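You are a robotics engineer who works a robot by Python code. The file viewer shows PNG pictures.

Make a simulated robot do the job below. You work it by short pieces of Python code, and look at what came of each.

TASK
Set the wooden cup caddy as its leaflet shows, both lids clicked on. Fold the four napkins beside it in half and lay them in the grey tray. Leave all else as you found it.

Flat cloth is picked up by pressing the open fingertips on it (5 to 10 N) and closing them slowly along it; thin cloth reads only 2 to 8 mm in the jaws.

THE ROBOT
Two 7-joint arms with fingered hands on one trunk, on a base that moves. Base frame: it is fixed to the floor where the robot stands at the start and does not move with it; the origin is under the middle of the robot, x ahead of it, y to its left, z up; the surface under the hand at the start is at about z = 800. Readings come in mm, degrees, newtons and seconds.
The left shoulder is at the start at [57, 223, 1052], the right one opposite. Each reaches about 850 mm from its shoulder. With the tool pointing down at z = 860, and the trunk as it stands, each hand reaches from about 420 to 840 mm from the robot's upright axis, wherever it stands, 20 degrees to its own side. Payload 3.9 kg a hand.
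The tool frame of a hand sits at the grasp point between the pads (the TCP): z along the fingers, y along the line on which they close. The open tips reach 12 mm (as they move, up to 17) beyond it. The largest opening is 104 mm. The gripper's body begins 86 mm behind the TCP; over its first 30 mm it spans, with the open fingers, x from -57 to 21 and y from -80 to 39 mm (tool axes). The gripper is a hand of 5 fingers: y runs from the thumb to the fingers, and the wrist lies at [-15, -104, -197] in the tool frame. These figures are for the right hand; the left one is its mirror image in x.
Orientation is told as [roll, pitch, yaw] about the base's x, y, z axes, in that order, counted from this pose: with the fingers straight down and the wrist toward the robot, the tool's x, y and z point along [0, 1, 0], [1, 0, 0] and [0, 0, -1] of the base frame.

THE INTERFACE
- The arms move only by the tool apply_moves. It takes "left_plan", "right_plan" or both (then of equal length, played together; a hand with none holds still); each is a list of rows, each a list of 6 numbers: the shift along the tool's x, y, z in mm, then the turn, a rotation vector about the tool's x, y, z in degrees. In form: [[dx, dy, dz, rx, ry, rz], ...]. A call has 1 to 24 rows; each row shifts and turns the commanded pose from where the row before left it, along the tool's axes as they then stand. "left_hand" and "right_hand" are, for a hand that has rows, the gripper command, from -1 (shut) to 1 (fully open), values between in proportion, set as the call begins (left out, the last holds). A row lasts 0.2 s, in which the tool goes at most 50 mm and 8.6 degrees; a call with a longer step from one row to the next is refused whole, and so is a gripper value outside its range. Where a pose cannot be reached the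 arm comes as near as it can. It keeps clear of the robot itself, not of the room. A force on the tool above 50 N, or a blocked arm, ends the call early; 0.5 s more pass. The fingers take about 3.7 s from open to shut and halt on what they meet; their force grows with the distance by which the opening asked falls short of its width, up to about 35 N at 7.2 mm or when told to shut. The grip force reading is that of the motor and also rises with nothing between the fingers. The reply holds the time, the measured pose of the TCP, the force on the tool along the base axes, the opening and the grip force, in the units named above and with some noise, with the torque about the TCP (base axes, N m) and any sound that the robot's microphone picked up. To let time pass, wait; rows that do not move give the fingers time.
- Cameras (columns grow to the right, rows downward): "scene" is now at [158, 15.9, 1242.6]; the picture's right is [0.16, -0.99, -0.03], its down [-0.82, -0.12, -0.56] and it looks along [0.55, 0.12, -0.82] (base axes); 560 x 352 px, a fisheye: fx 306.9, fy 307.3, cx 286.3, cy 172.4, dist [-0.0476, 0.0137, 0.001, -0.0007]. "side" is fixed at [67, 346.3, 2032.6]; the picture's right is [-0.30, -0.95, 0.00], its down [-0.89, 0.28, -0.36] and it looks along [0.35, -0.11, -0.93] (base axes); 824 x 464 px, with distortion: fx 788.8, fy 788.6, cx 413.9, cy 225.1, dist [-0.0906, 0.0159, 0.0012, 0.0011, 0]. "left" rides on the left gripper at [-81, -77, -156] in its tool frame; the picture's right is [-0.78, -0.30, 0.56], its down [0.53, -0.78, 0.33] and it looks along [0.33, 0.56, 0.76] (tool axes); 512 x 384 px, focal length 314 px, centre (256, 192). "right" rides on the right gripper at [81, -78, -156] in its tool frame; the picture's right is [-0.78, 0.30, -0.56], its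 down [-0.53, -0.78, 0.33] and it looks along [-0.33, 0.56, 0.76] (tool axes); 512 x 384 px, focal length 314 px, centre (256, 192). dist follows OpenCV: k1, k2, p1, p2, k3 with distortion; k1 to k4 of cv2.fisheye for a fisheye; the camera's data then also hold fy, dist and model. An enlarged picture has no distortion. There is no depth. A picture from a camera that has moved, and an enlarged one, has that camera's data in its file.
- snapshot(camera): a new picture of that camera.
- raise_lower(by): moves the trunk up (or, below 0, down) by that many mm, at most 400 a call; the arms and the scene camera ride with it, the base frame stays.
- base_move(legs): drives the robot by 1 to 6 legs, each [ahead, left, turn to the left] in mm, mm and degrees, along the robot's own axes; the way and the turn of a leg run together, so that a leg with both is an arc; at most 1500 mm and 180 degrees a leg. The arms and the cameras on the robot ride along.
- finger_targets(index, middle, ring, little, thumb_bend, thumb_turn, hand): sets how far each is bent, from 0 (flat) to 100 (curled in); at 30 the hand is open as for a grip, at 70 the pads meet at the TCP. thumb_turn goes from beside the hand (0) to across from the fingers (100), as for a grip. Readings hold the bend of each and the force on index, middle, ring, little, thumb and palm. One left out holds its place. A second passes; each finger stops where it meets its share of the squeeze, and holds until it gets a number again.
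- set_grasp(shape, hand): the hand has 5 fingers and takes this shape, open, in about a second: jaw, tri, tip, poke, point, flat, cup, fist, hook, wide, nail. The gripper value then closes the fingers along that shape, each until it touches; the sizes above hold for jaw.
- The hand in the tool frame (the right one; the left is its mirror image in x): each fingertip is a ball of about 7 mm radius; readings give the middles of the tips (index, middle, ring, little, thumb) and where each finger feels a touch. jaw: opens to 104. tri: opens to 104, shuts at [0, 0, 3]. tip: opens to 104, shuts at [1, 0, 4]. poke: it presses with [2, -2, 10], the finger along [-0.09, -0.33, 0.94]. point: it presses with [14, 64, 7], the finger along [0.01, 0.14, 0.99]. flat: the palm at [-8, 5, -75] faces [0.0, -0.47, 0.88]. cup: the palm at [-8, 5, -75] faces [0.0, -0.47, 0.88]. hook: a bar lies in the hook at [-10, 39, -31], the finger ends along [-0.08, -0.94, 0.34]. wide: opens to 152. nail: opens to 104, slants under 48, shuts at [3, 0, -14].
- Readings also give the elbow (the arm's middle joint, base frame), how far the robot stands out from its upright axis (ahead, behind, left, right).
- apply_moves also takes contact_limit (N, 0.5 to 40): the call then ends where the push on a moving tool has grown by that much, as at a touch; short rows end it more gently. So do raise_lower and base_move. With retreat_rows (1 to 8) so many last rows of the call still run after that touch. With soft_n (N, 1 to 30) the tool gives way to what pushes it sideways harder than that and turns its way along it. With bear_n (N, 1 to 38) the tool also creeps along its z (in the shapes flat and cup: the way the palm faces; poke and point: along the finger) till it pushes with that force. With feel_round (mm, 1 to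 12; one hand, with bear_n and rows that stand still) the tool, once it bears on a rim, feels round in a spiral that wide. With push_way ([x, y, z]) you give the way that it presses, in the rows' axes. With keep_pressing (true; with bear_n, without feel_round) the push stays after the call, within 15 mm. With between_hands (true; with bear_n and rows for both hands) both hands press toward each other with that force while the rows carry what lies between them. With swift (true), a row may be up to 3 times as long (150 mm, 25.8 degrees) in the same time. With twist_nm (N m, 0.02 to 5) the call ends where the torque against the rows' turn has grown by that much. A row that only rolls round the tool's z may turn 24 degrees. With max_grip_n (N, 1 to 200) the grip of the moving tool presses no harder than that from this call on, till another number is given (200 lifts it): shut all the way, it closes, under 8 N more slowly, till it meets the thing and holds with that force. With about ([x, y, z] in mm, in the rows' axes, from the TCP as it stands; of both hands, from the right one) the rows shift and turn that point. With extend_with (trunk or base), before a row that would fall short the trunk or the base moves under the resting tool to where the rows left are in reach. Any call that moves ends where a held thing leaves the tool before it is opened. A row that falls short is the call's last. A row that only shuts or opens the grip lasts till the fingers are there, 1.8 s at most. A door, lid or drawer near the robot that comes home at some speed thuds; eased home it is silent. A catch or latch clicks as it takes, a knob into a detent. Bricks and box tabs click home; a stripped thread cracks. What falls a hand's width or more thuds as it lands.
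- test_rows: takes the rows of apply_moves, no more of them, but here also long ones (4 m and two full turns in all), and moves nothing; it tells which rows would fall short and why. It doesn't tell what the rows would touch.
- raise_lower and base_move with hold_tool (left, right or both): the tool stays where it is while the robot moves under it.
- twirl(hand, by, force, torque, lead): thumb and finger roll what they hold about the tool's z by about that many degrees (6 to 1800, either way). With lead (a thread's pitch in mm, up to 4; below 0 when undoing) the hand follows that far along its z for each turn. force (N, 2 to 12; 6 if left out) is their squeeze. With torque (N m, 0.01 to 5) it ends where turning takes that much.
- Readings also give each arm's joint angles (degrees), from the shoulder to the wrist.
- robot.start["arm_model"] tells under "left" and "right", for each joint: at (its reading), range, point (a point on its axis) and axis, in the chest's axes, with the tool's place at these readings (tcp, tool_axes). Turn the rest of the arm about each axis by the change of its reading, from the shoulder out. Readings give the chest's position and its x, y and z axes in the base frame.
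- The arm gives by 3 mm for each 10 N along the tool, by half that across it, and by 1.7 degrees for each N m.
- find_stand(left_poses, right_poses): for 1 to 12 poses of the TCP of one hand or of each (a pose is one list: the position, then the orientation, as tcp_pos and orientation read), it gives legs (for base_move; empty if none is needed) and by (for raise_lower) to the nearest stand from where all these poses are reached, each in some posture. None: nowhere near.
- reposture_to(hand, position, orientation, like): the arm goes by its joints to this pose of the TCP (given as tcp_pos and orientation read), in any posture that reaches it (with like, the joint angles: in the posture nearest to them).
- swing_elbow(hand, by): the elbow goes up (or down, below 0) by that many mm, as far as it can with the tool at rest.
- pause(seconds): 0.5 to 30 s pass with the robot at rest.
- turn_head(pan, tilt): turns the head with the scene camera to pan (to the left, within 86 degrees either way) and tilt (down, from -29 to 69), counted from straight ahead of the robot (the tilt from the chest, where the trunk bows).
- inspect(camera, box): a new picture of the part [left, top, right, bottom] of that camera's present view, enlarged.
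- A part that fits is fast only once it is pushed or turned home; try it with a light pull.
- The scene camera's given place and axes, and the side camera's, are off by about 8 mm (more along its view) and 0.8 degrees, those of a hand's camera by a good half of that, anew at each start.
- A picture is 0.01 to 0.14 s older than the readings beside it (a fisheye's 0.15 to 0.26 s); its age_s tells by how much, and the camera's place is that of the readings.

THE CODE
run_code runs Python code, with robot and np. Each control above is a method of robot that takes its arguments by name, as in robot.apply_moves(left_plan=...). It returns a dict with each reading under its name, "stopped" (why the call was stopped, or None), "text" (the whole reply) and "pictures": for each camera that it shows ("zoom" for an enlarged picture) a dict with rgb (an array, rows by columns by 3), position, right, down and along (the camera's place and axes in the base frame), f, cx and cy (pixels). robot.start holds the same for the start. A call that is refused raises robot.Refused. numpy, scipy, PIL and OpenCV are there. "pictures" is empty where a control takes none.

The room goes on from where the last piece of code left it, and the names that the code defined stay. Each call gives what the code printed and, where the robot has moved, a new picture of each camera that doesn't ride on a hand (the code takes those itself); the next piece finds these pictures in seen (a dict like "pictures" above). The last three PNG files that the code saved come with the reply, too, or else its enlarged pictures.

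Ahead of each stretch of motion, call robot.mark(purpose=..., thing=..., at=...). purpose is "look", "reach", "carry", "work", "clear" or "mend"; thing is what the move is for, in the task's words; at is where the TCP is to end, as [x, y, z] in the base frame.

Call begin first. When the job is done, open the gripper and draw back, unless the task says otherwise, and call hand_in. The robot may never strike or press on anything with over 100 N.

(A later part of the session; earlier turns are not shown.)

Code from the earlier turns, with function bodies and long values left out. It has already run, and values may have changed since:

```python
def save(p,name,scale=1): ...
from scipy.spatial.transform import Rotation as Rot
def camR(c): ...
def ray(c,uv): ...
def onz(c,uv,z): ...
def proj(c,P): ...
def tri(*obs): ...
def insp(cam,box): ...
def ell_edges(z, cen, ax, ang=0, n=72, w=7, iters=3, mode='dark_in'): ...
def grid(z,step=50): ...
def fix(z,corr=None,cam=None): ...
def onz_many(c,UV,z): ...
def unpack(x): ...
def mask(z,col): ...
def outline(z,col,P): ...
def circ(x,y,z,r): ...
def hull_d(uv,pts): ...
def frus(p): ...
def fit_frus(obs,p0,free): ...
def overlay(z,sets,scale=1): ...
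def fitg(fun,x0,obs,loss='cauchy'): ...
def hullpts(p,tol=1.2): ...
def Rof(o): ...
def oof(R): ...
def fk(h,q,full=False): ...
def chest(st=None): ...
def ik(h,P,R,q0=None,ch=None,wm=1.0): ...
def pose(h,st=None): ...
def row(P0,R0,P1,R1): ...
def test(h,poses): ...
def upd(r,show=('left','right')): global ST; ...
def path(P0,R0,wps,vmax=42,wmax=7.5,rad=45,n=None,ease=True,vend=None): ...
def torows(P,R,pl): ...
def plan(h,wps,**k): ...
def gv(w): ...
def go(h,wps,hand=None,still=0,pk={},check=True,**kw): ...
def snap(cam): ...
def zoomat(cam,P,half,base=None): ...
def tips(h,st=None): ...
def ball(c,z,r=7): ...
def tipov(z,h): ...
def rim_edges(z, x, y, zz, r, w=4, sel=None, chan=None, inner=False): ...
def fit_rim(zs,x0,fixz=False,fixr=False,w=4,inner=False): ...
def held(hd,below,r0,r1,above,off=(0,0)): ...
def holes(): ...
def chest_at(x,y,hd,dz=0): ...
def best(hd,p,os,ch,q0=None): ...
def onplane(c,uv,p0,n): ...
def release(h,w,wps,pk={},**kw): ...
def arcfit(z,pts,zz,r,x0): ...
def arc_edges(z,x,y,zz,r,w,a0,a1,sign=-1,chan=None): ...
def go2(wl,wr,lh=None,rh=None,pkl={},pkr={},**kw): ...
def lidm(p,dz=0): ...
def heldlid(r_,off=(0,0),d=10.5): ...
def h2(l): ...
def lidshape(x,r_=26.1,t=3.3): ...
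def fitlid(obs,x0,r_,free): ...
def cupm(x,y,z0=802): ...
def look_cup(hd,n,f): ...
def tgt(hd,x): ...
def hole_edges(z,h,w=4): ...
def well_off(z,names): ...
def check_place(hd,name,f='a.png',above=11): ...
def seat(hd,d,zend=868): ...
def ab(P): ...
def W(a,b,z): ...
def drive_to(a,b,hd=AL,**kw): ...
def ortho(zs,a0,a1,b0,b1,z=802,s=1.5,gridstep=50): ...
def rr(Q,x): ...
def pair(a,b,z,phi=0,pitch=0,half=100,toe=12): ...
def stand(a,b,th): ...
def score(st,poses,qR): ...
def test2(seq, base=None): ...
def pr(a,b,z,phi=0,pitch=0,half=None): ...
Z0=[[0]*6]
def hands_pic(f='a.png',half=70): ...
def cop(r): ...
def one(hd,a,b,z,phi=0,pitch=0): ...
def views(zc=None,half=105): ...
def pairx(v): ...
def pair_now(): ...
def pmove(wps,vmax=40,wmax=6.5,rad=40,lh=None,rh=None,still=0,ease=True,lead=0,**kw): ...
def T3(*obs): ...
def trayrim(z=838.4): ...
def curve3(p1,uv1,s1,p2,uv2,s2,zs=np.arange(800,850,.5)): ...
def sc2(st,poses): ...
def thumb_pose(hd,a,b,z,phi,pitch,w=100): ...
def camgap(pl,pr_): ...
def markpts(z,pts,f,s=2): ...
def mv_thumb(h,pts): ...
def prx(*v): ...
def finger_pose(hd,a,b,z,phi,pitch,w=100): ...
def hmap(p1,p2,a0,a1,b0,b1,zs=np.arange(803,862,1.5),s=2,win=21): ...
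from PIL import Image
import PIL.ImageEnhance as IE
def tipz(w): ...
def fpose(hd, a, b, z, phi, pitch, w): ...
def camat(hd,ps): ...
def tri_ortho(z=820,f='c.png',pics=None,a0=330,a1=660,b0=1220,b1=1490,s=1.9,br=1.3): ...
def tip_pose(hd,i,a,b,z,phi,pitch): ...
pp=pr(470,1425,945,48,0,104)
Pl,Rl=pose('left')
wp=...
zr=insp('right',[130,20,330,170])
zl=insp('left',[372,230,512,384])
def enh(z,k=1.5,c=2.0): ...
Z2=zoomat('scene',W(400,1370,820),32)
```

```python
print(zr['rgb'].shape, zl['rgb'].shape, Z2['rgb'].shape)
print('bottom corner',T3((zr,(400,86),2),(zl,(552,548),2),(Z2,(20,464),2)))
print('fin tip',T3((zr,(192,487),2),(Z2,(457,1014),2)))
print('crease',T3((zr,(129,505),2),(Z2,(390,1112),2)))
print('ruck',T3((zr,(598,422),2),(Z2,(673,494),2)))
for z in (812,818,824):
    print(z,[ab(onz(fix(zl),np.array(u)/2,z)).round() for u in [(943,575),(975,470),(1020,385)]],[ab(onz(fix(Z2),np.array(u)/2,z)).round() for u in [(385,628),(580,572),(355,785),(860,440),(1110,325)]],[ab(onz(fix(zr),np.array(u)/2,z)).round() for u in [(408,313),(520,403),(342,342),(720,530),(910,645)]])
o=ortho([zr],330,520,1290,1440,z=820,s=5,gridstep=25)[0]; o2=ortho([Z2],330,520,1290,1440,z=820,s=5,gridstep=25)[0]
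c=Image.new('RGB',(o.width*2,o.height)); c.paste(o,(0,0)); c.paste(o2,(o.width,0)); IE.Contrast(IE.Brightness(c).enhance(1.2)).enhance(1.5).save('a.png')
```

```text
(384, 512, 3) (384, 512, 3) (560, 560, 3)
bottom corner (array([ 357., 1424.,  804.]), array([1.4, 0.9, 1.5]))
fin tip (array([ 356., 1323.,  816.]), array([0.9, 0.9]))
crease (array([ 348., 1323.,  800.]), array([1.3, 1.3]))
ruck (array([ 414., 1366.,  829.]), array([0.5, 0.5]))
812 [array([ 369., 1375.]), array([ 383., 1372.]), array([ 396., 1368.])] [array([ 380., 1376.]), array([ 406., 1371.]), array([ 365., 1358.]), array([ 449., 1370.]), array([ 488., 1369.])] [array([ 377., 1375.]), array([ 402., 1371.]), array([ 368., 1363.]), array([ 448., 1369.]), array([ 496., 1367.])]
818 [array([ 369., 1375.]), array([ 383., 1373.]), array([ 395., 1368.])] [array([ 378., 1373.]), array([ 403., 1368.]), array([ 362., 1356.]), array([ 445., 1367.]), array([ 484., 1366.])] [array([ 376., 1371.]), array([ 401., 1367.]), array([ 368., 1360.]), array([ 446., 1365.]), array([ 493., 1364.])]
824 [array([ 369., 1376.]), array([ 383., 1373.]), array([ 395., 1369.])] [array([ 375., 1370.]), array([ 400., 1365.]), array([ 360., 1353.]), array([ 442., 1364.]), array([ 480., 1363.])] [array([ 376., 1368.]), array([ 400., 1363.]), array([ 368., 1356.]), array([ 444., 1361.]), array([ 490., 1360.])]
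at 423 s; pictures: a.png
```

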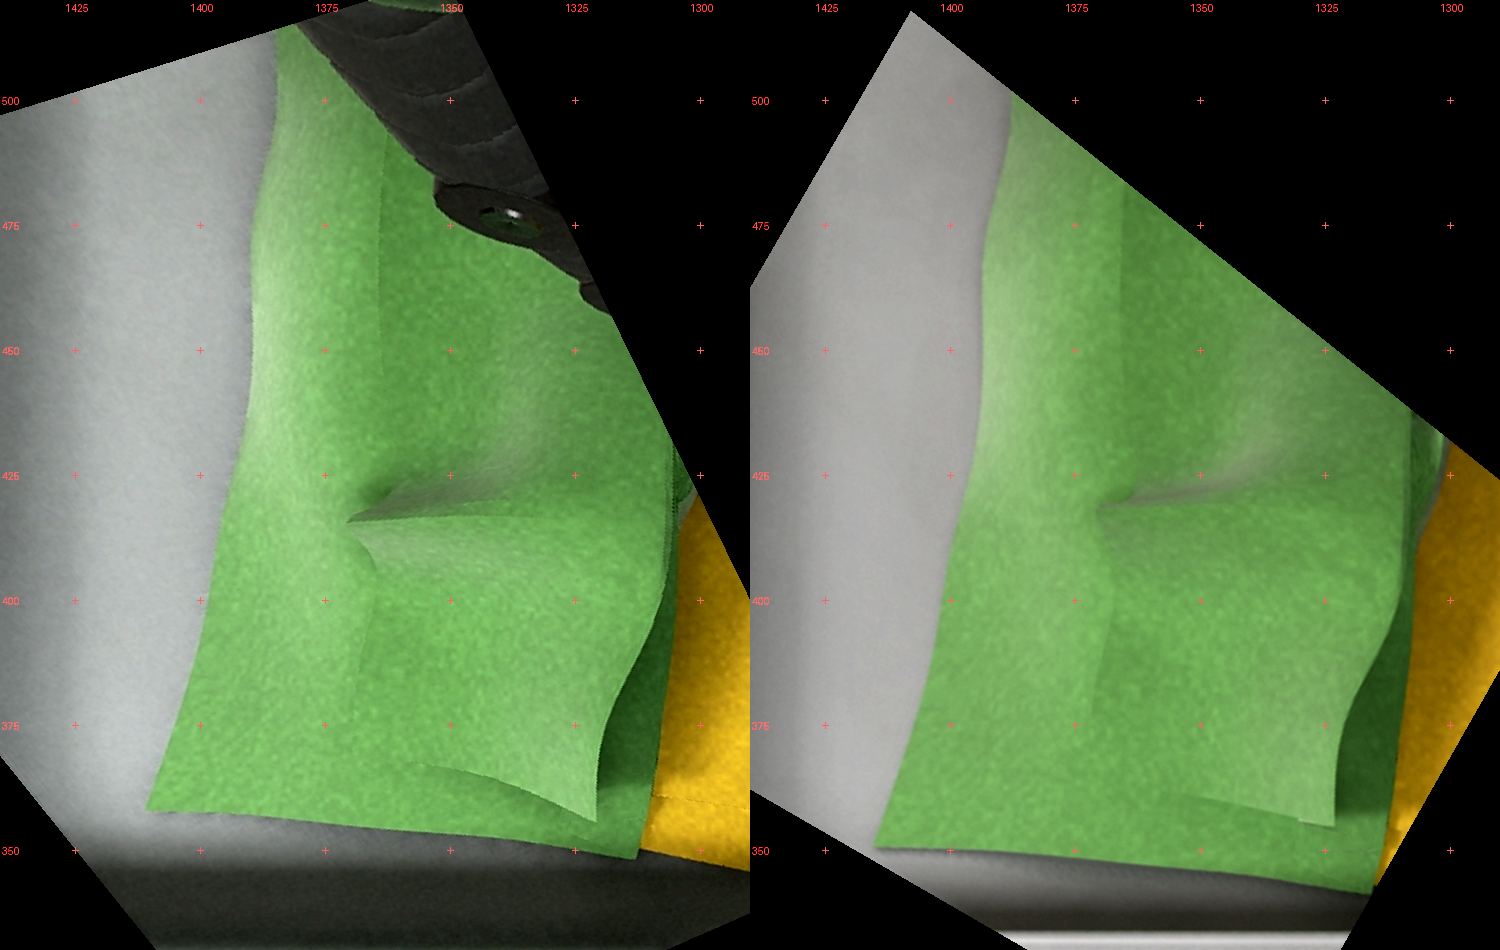

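```python
wp=[tip_pose('right',0,392,1345,868,74,20),tip_pose('right',0,385,1360,838,74,22),tip_pose('right',0,385,1361,818.5,74,22)]
wq=[tip_pose('right',0,381,1385,818,69,22),tip_pose('right',0,378,1398,816.5,66,22)]
print([camgap(pose('left'),p)[2] for p in wp+wq]); print(test('right',wp+wq)[:300])
robot.mark(purpose='mend',thing='green napkin',at=[float(x) for x in wq[-1][0]])
r=go('right',wp,pk=dict(vmax=22,rad=15))
t=tips('right'); print(np.c_[ab(t),t[:,2]].round())
r=go('right',wq,pk=dict(vmax=7,rad=10))
t=tips('right'); print(np.c_[ab(t),t[:,2]].round())
L,R_,Z=views(W(440,1360,820),50); tri_ortho(815,a0=330,a1=560,b0=1260,b1=1460,s=2.5)
```

```text
[np.float64(117.0), np.float64(115.0), np.float64(126.0), np.float64(116.0), np.float64(116.0)]
every row is in reach
right fingertips at the last pose, as now bent (base frame): [[137.0, 1443.0, 817.0], [154.0, 1441.0, 816.0], [171.0, 1442.0, 819.0], [188.0, 1447.0, 831.0], [138.0, 1355.0, 853.0]]
t=424.8 stopped=None
 right: pos [159.9, 1365.9, 840.5] ori [3.9, 21.3, 94.3] F [0.5, 0.3, 2.9] w 81.6 gf 0.1 ff [0.1, 0.1, 0.1, 0.0, 0.1, 0.1]
   q [79.7, 28.2, -66.1, 115.8, 69.7, -97.3, 50.1] elbow [411.0, 1160.0, 962.0]
  right joints allow a turn about the tool's z of: [120.0, -140.0]
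[[ 386. 1362.  820.]
 [ 402. 1360.  819.]
 [ 420. 1359.  822.]
 [ 436. 1365.  834.]
 [ 383. 1274.  856.]]
t=426.9 stopped=None
 right: pos [139.8, 1398.6, 836.8] ori [3.9, 21.9, 86.4] F [0.0, 0.2, 1.0] w 80.9 gf 0.0 ff [0.0, 0.0, 0.1, 0.0, 0.0, 0.0]
   q [81.4, 22.1, -68.4, 109.0, 67.0, -97.8, 57.6] elbow [389.0, 1189.0, 965.0]
  right joints allow a turn about the tool's z of: [80.0, -140.0]
[[ 377. 1398.  816.]
 [ 393. 1392.  816.]
 [ 410. 1392.  817.]
 [ 428. 1393.  830.]
 [ 363. 1311.  853.]]
at 427 s; pictures: scene, side, b.png, a.png, c.png
```

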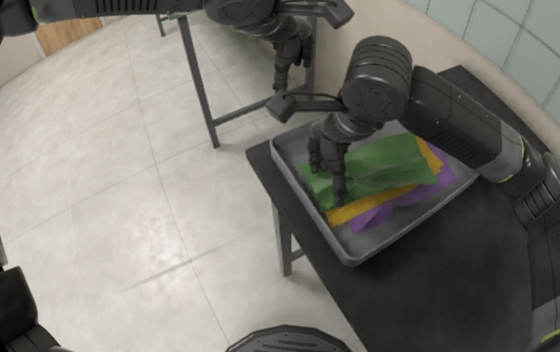

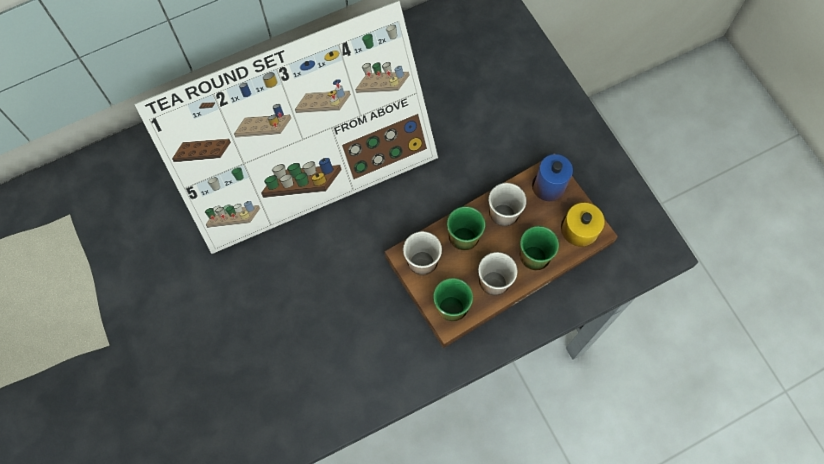

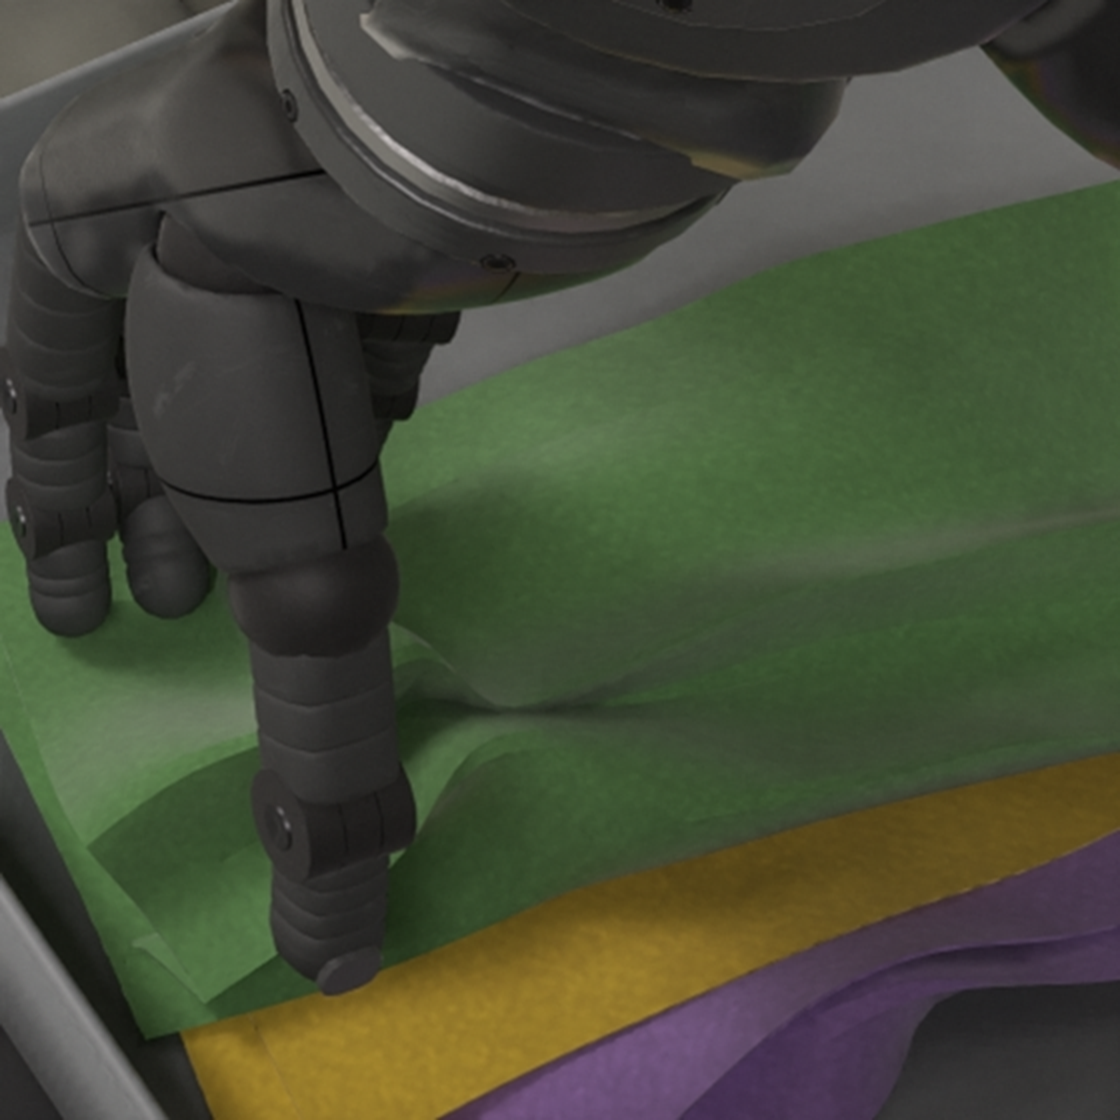

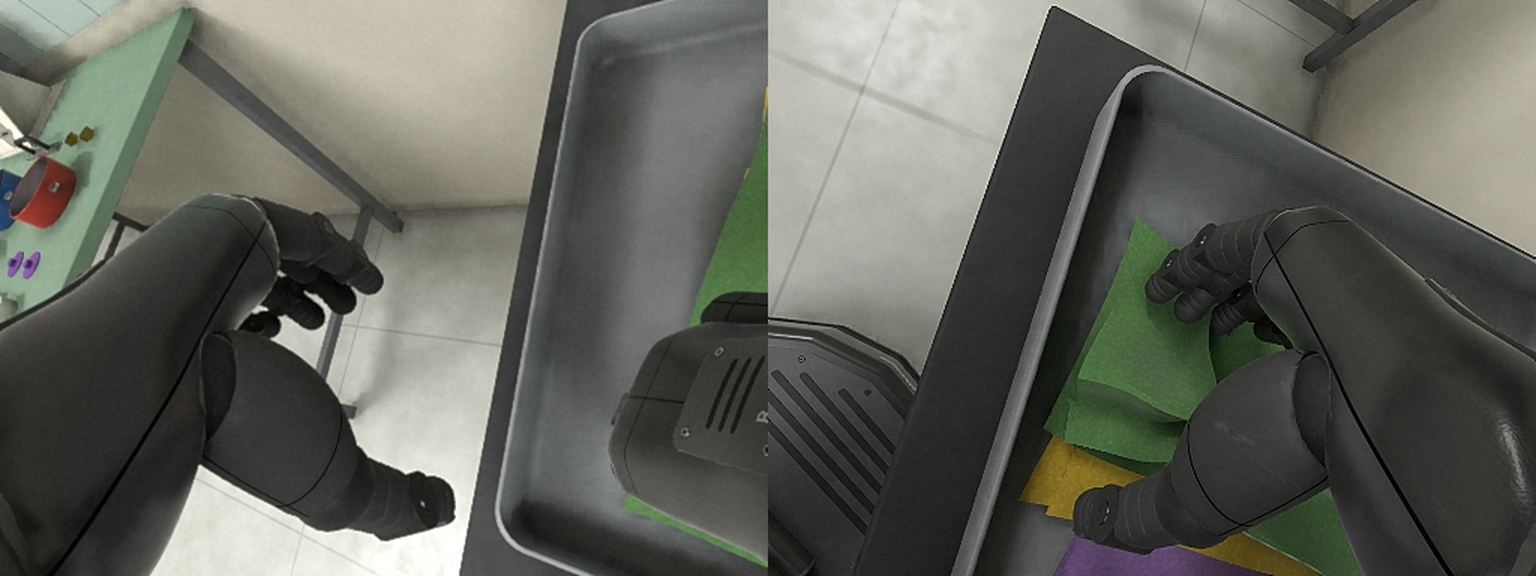

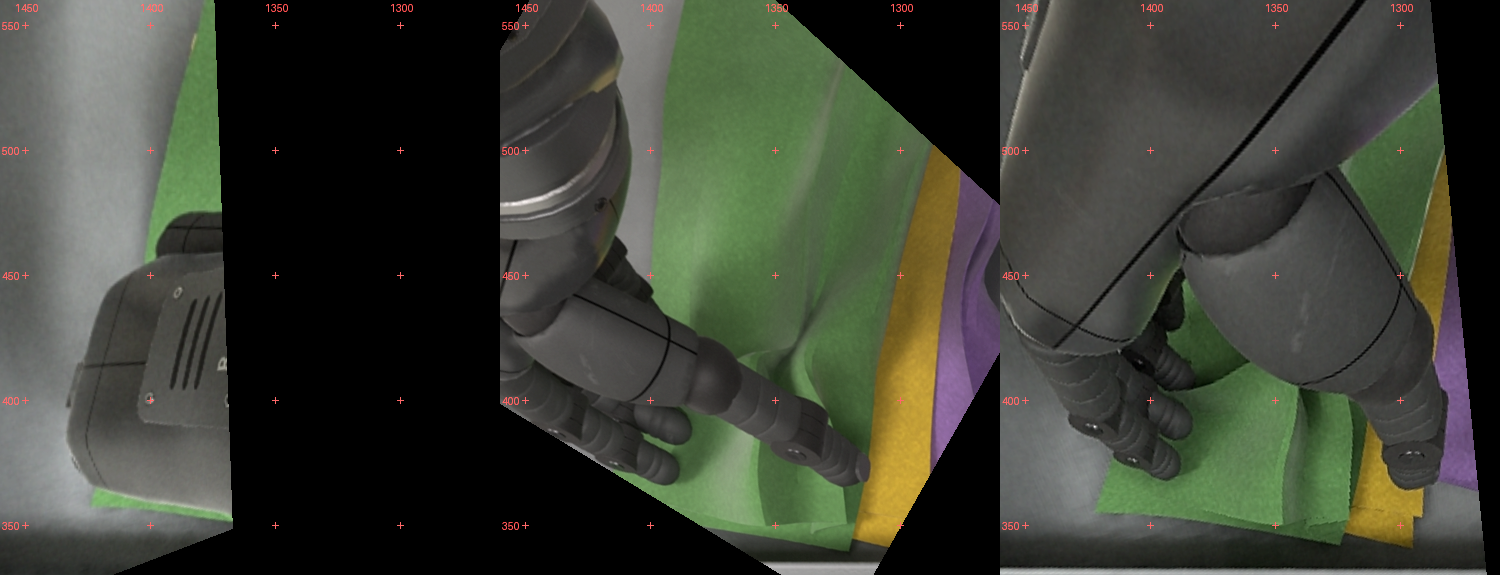

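```python
zr=insp('right',[190,130,330,235]); zr2=insp('right',[160,220,300,325])
IE.Contrast(IE.Brightness(Image.fromarray(np.hstack([zr['rgb'],zr2['rgb']])).resize((1600,600),Image.LANCZOS)).enhance(1.7)).enhance(1.4).save('a.png')
Z2=zoomat('scene',W(375,1370,815),28); IE.Contrast(IE.Brightness(Image.fromarray(Z2['rgb']).resize((1120,1120),Image.LANCZOS)).enhance(1.5)).enhance(1.6).save('c.png')
```

```text
at 427 s; pictures: a.png, c.png
```

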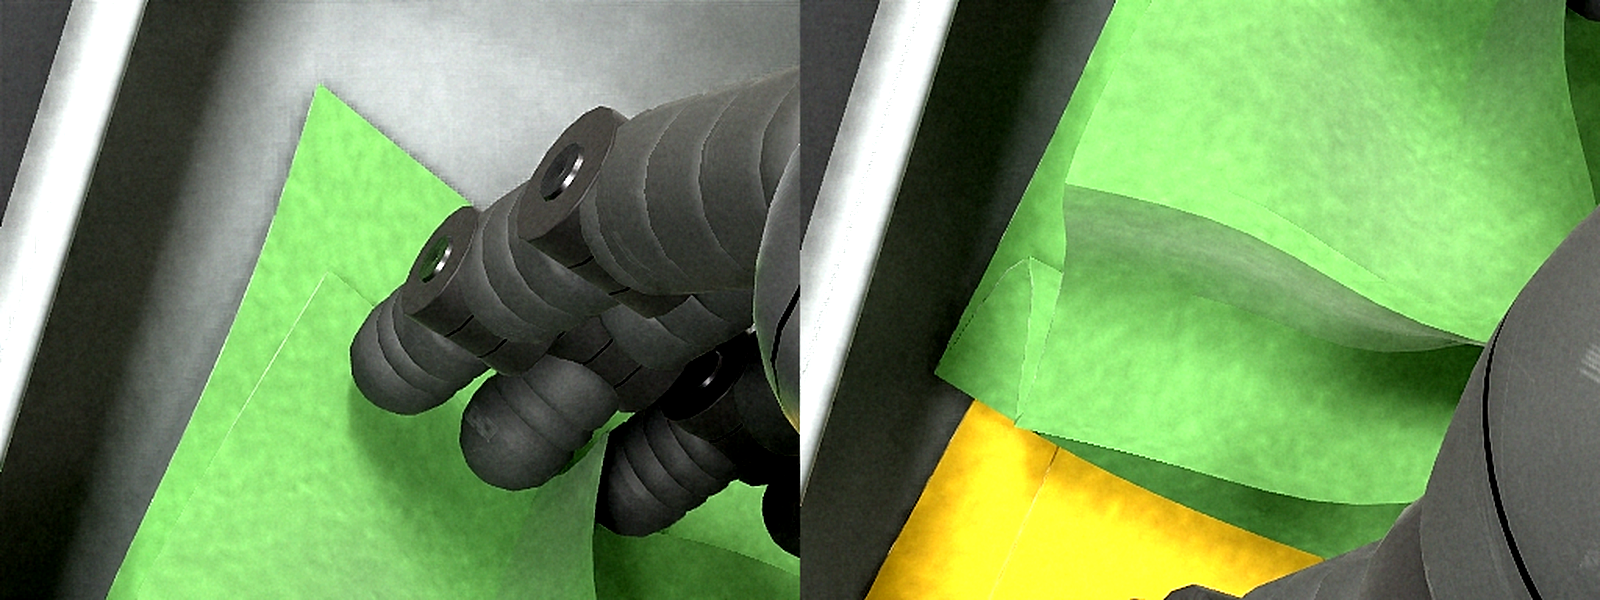

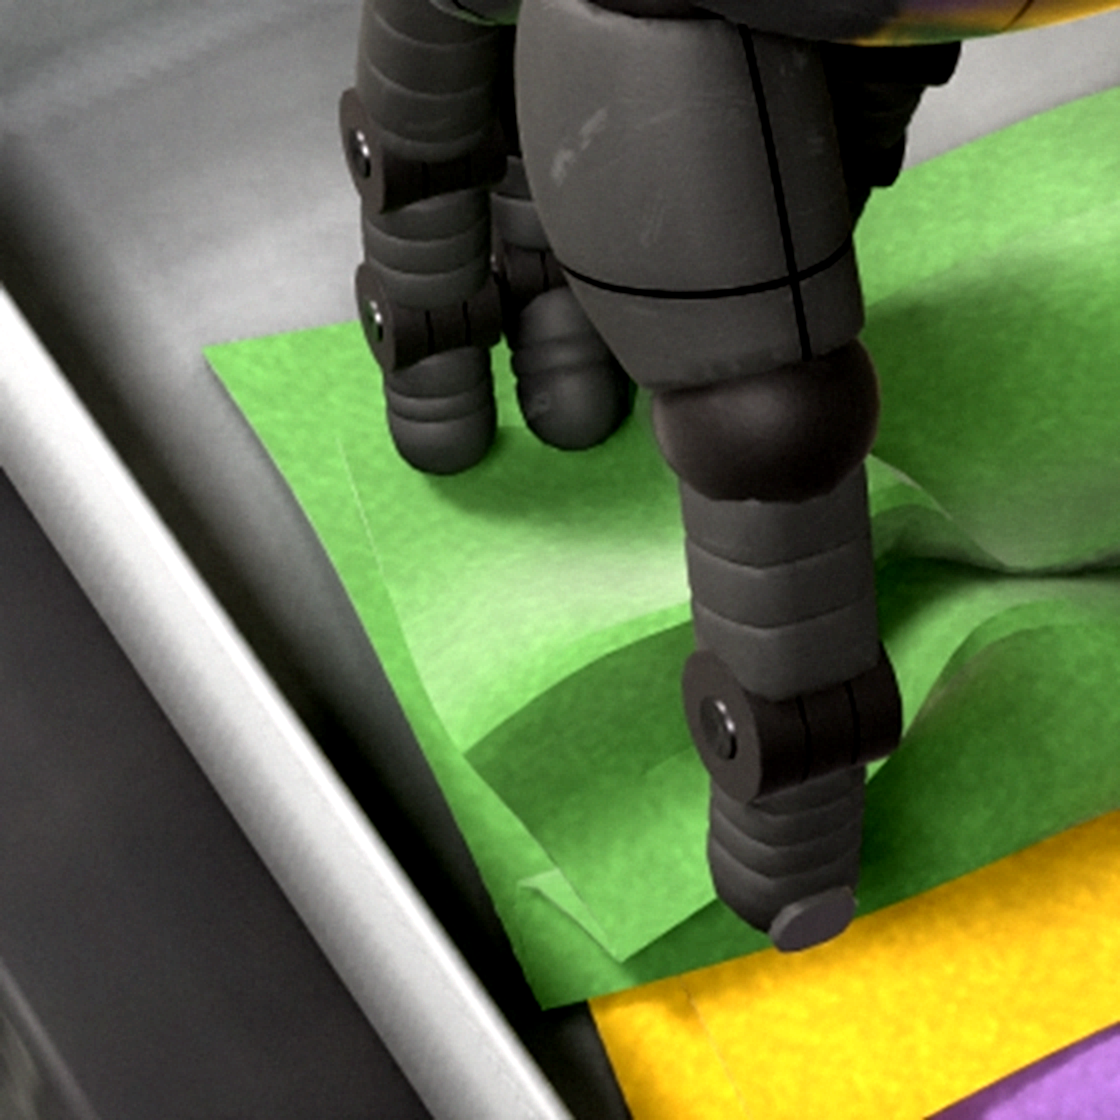

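```python
robot.mark(purpose='mend',thing='green napkin',at=[float(x) for x in tip_pose('right',0,372,1408,813,63,22)[0]])
r=go('right',[tip_pose('right',0,378,1394,825,66,22),tip_pose('right',0,379,1387,823,66,22),tip_pose('right',0,379,1387,816.5,66,22)],pk=dict(vmax=8,rad=4))
t=tips('right'); print(np.c_[ab(t),t[:,2]].round())
r=go('right',[tip_pose('right',0,372,1408,814,62,22)],pk=dict(vmax=4),bear_n=2)
t=tips('right'); print(np.c_[ab(t),t[:,2]].round())
zr=insp('right',[190,130,330,235]); zr2=insp('right',[140,220,300,340])
IE.Contrast(IE.Brightness(Image.fromarray(np.hstack([zr['rgb'],zr2['rgb']])).resize((1600,600),Image.LANCZOS)).enhance(1.6)).enhance(1.4).save('a.png')
Z2=zoomat('scene',W(395,1370,815),36); IE.Contrast(IE.Brightness(Image.fromarray(Z2['rgb']).resize((1120,1120),Image.LANCZOS)).enhance(1.5)).enhance(1.6).save('c.png')
```

```text
t=428.4 stopped=None
 right: pos [143.3, 1388.7, 837.0] ori [4.0, 21.8, 86.5] F [-0.5, 0.3, 1.6] w 81.1 gf 0.0 ff [0.1, 0.0, 0.0, 0.0, 0.0, 0.1]
   q [80.9, 23.6, -68.0, 111.4, 67.3, -98.2, 58.2] elbow [395.0, 1182.0, 964.0]
  right joints allow a turn about the tool's z of: [90.0, -140.0]
[[ 379. 1387.  816.]
 [ 395. 1383.  815.]
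 [ 411. 1381.  818.]
 [ 430. 1383.  830.]
 [ 365. 1301.  853.]]
t=430.5 stopped=None
 right: pos [130.4, 1407.0, 835.7] ori [4.0, 21.5, 82.4] F [0.4, -1.3, 4.3] w 80.9 gf 0.0 ff [0.1, 0.0, 0.1, 0.0, 0.1, 0.1]
   q [81.3, 19.9, -68.7, 107.8, 65.1, -98.6, 61.9] elbow [380.0, 1197.0, 963.0]
  right joints allow a turn about the tool's z of: [70.0, -140.0]
[[ 372. 1407.  815.]
 [ 388. 1401.  814.]
 [ 404. 1399.  816.]
 [ 422. 1399.  829.]
 [ 352. 1322.  851.]]
at 431 s; pictures: scene, side, a.png, c.png
```

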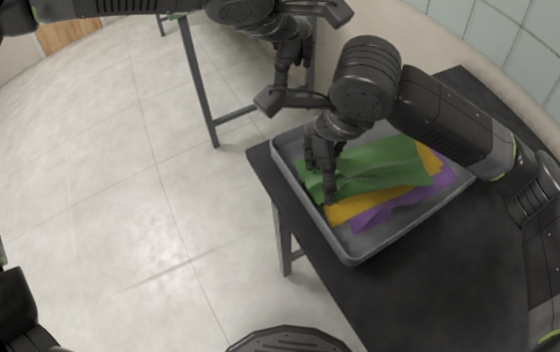

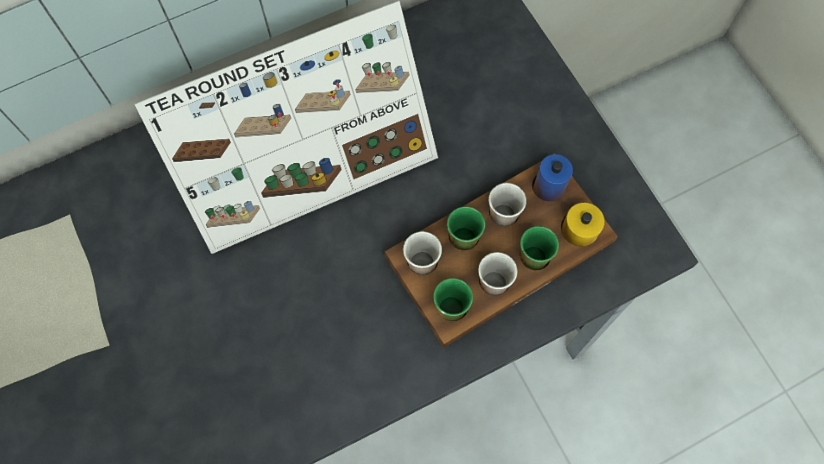

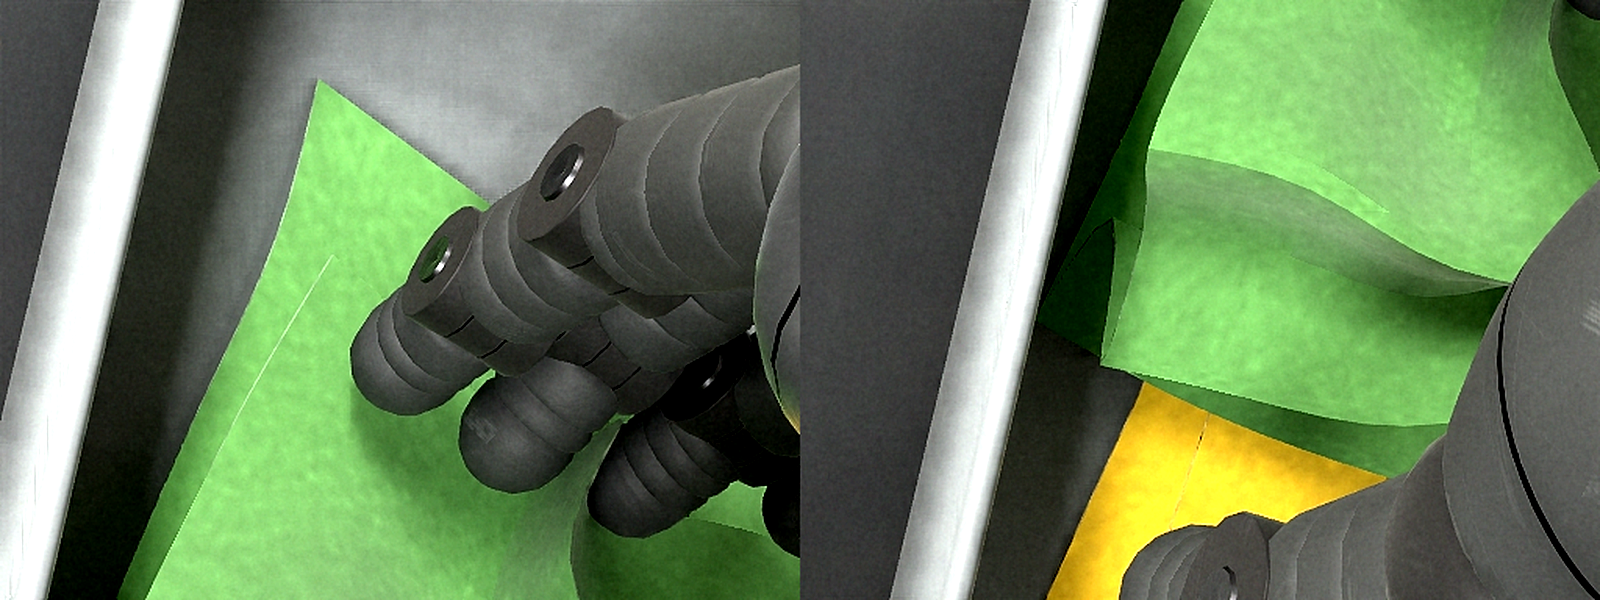

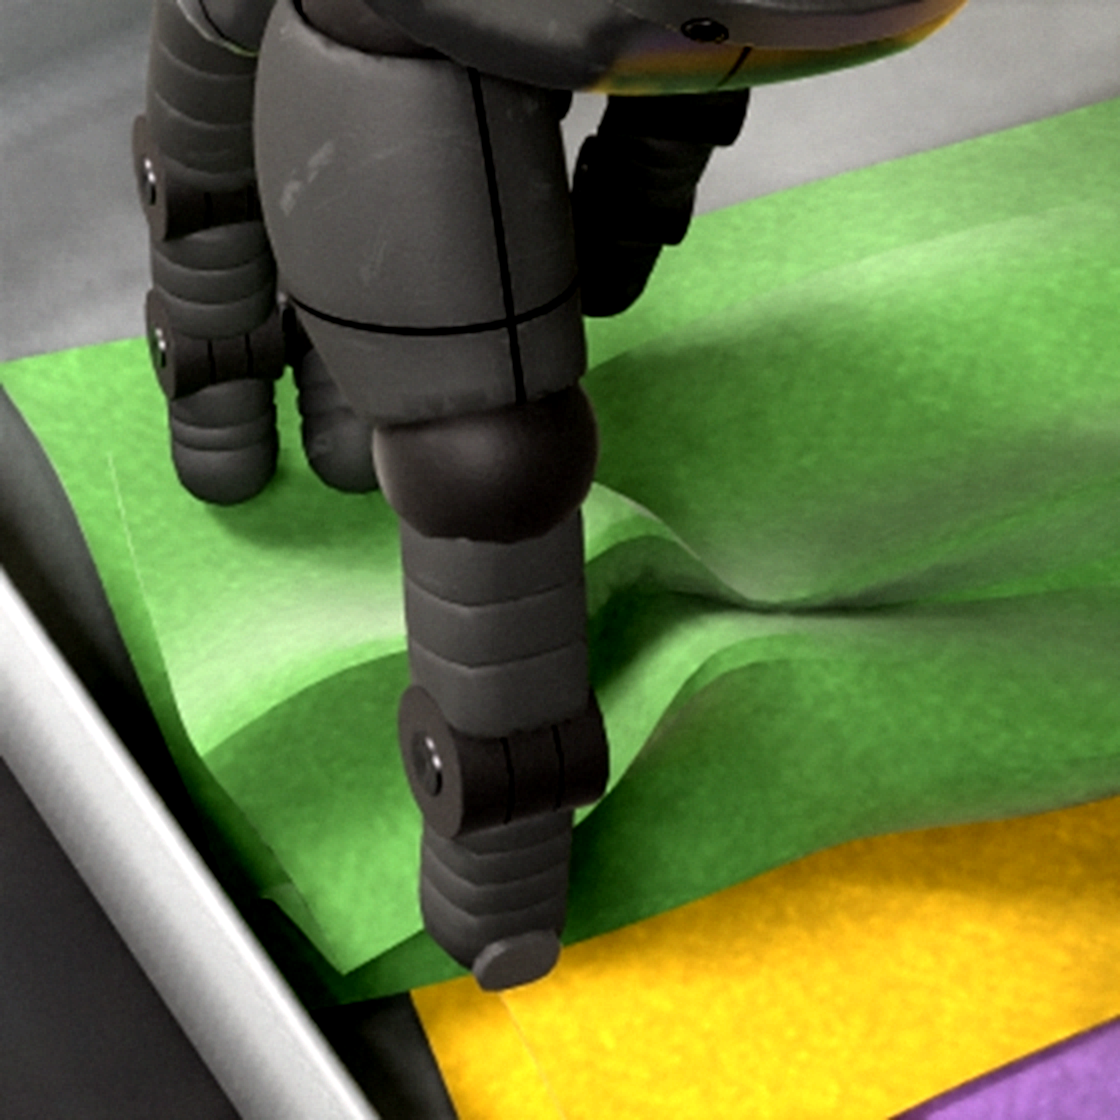

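```python
robot.mark(purpose='mend',thing='green napkin',at=[float(x) for x in tip_pose('right',0,372,1412,838,62,22)[0]])
r=go('right',[tip_pose('right',0,372,1412,838,62,22)],pk=dict(vmax=15))
L,R_,Z=views(W(470,1360,820),70); tri_ortho(815)
```

```text
t=431.8 stopped=None
 right: pos [129.3, 1411.9, 857.1] ori [4.0, 21.6, 82.4] F [-0.4, 0.1, 0.2] w 81.6 gf 0.0 ff [0.0, 0.0, 0.1, 0.1, 0.0, 0.0]
   q [83.5, 18.8, -67.0, 106.5, 67.2, -100.5, 61.8] elbow [377.0, 1204.0, 975.0]
  right joints allow a turn about the tool's z of: [50.0, -130.0]
at 432 s; pictures: scene, side, b.png, a.png, c.png
```

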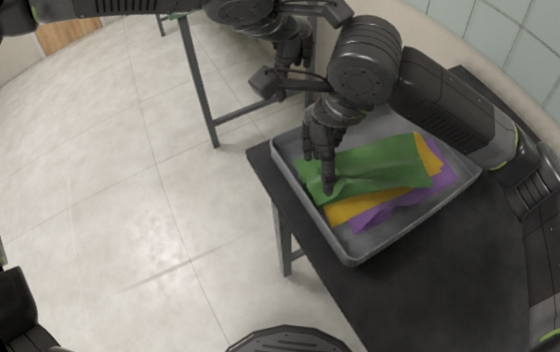

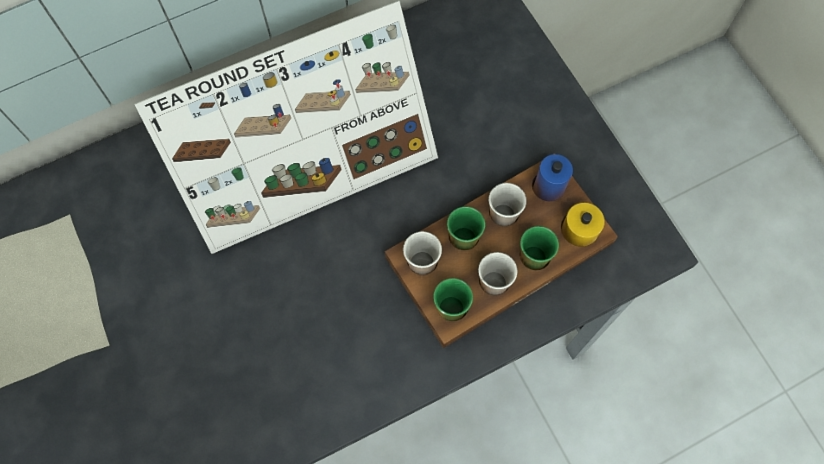

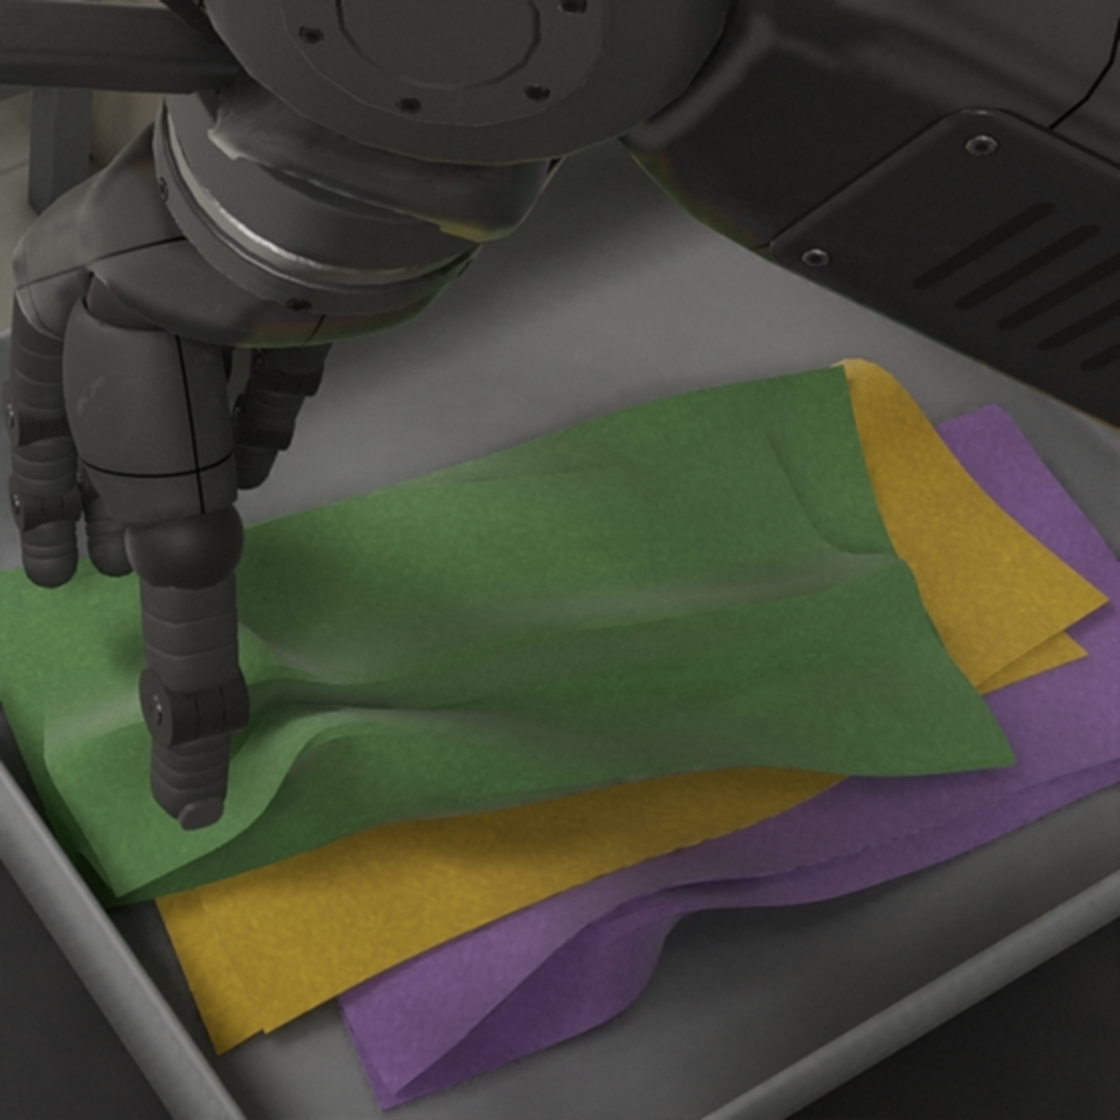

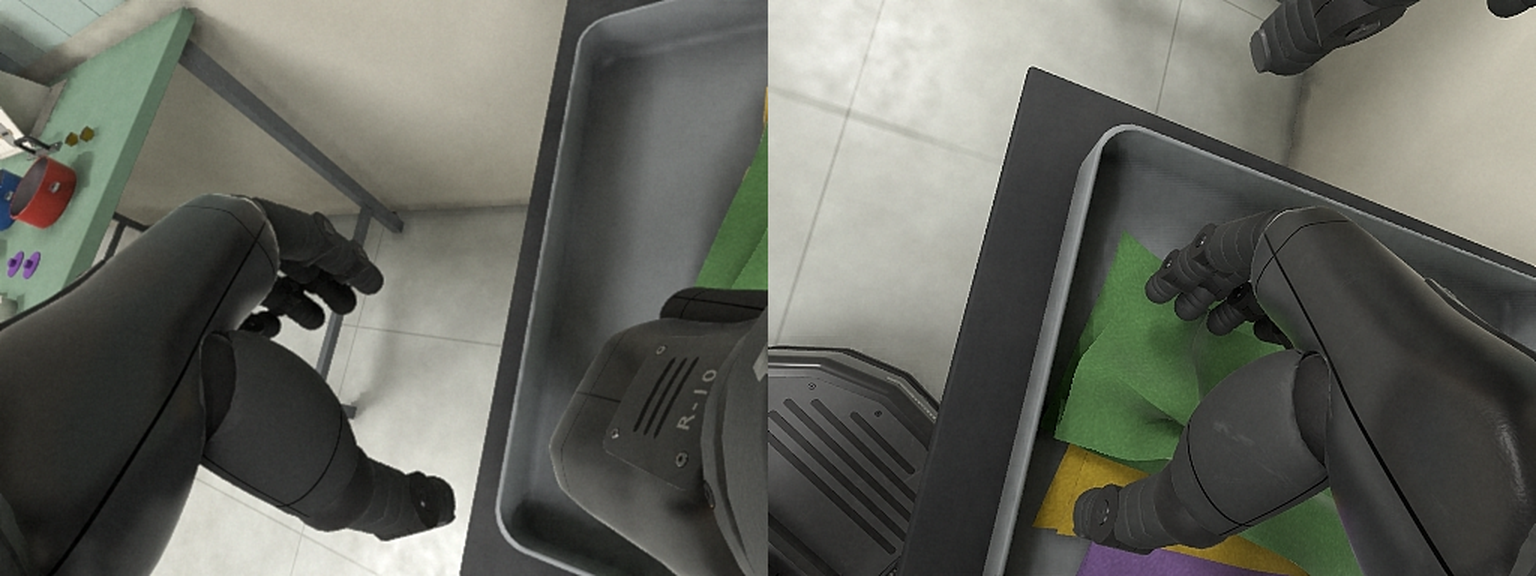

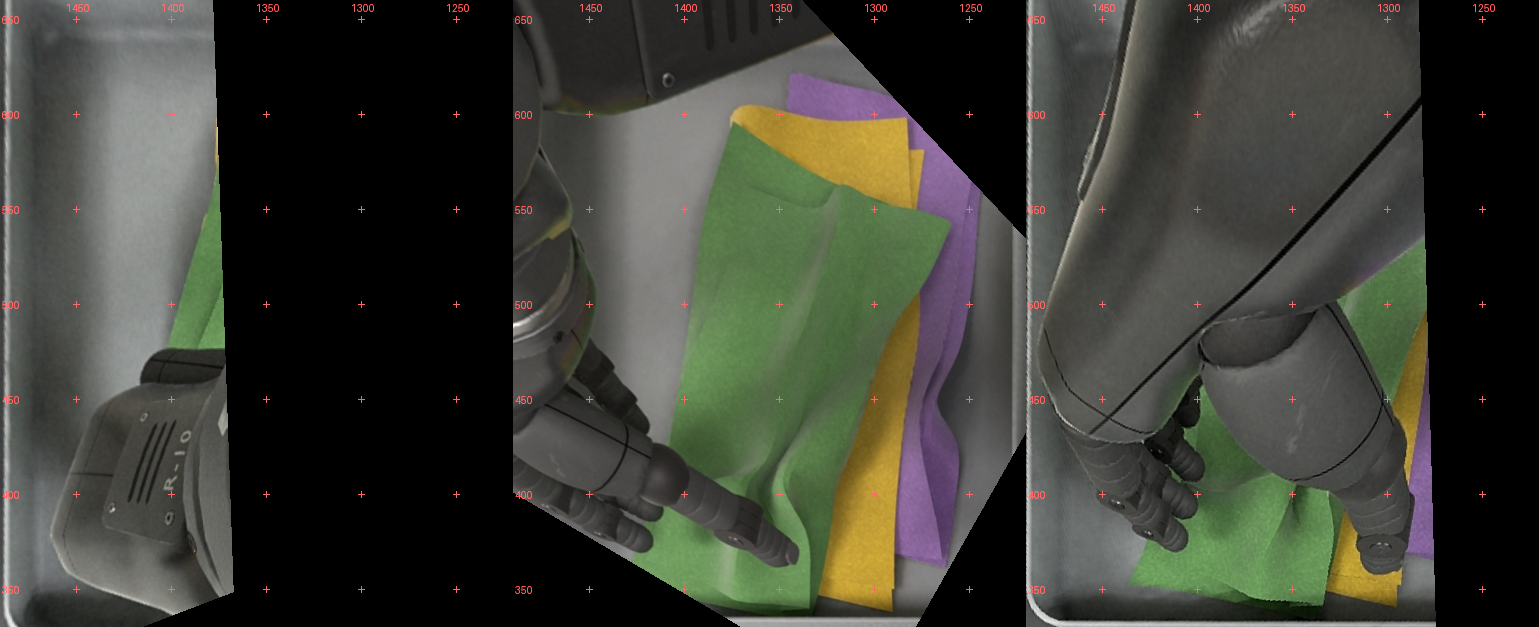

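```python
zr=insp('right',[190,140,310,230]); Z2=zoomat('scene',W(560,1350,822),22)
o=ortho([zr],330,420,1370,1460,z=809,s=8,gridstep=10)[0]; o2=ortho([Z2],520,610,1305,1395,z=822,s=8,gridstep=10)[0]
c=Image.new('RGB',(o.width*2,o.height)); c.paste(o,(0,0)); c.paste(o2,(o.width,0)); IE.Contrast(IE.Brightness(c).enhance(1.4)).enhance(1.8).save('a.png')
```

```text
at 432 s; pictures: a.png
```

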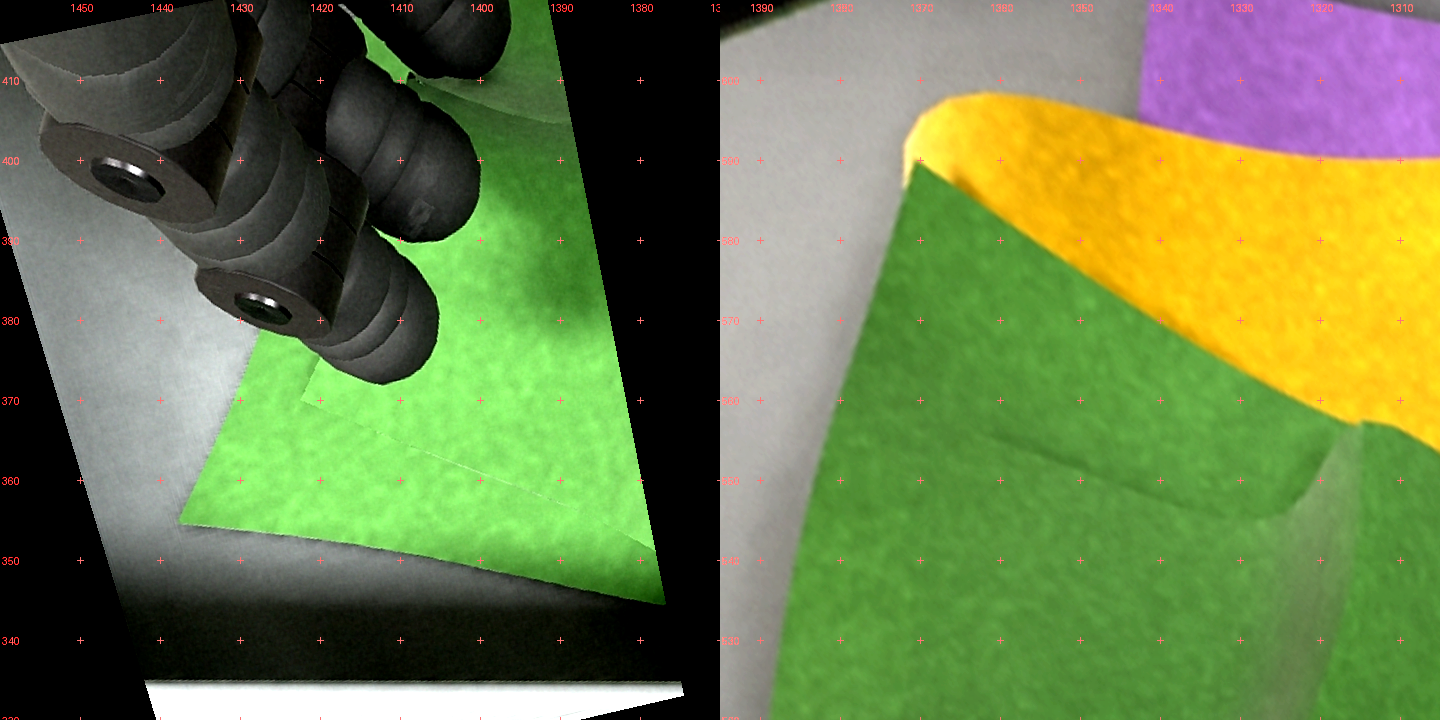

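```python
wr=[tip_pose('right',0,400,1400,868,63,22),tip_pose('right',2,554,1356,865,66,22),tip_pose('right',2,554,1356,842,66,22)]
wl=[tip_pose('left',4,372,1440,915,45,-8),tip_pose('left',4,376,1413,850,42,-22),tip_pose('left',4,376,1413,820,42,-22)]
a_=plan('right',wr,vmax=35,rad=25); b_=Z0*3+plan('left',wl,vmax=25,rad=25)
n=max(len(a_),len(b_)); a_+=Z0*(n-len(a_)); b_+=Z0*(n-len(b_))
def walk(h,rows):
    P,R=pose(h); o=[]
    for r_ in rows:
        P=P+R@np.array(r_[:3]); R=R@Rot.from_rotvec(r_[3:],degrees=True).as_matrix(); o.append((P,R))
    return o
print(n,[camgap(p,q)[2] for p,q in zip(walk('left',b_),walk('right',a_))])
t=robot.test_rows(left_plan=b_,right_plan=a_)['text']; print(t[:120]); assert 'would fall short' not in t
robot.mark(purpose='mend',thing='green napkin',at=[float(x) for x in wl[-1][0]])
r=upd(robot.apply_moves(left_plan=b_,right_plan=a_))
r=upd(robot.apply_moves(left_plan=Z0*4,bear_n=2.5),('left',))
t=tips('left'); print(np.c_[ab(t),t[:,2]].round())
L,R_,Z=views(W(470,1370,820),75)
zl=insp('left',[240,280,380,384]); o=ortho([zl],330,420,1370,1460,z=809,s=8,gridstep=10)[0]; IE.Contrast(IE.Brightness(o).enhance(1.4)).enhance(1.8).save('c.png')
```

```text
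11 [np.float64(93.0), np.float64(71.0), np.float64(52.0), np.float64(41.0), np.float64(47.0), np.float64(70.0), np.float64(88.0), np.float64(108.0), np.float64(123.0), np.float64(130.0), np.float64(134.0)]
every row is in reach
left fingertips at the last pose, as now bent (base frame): [[204.0, 1510.0, 853.0], [193.0, 1522.
t=434.7 stopped=None
 left: pos [165.8, 1483.9, 839.2] ori [4.5, -21.5, 40.8] F [0.8, 0.3, -0.1] w 79.4 gf 0.0 ff [0.0, 0.0, 0.0, 0.0, 0.0, 0.0]
   q [121.5, 19.4, -127.2, 121.7, 24.3, -62.3, 111.6] elbow [-186.0, 1482.0, 1160.0]
 right: pos [288.6, 1387.3, 860.3] ori [4.3, 21.5, 86.6] F [-0.6, 0.3, -0.2] w 81.6 gf 0.2 ff [0.1, 0.0, 0.0, 0.0, 0.0, 0.1]
   q [83.6, 40.9, -63.5, 104.7, 75.6, -93.4, 36.8] elbow [453.0, 1104.0, 991.0]
  left joints allow a turn about the tool's z of: [220.0, -100.0]
  right joints allow a turn about the tool's z of: [140.0, -120.0]
t=435.8 stopped=None
 left: pos [166.4, 1485.4, 835.7] ori [4.5, -21.6, 40.8] F [0.4, 0.4, 0.1] w 79.4 gf 0.1 ff [0.0, 0.0, 0.0, 0.0, 0.1, 0.0]
   q [120.8, 19.4, -127.3, 121.2, 23.7, -62.2, 111.5] elbow [-185.0, 1483.0, 1157.0]
  left_mean force: [0.51, 0.36, -0.19]
  right_mean force: [-0.56, 0.32, -0.07]
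  left joints allow a turn about the tool's z of: [220.0, -100.0]
[[ 456. 1455.  849.]
 [ 447. 1469.  851.]
 [ 437. 1482.  853.]
 [ 424. 1490.  869.]
 [ 377. 1414.  816.]]
at 436 s; pictures: scene, side, b.png, a.png, c.png
```

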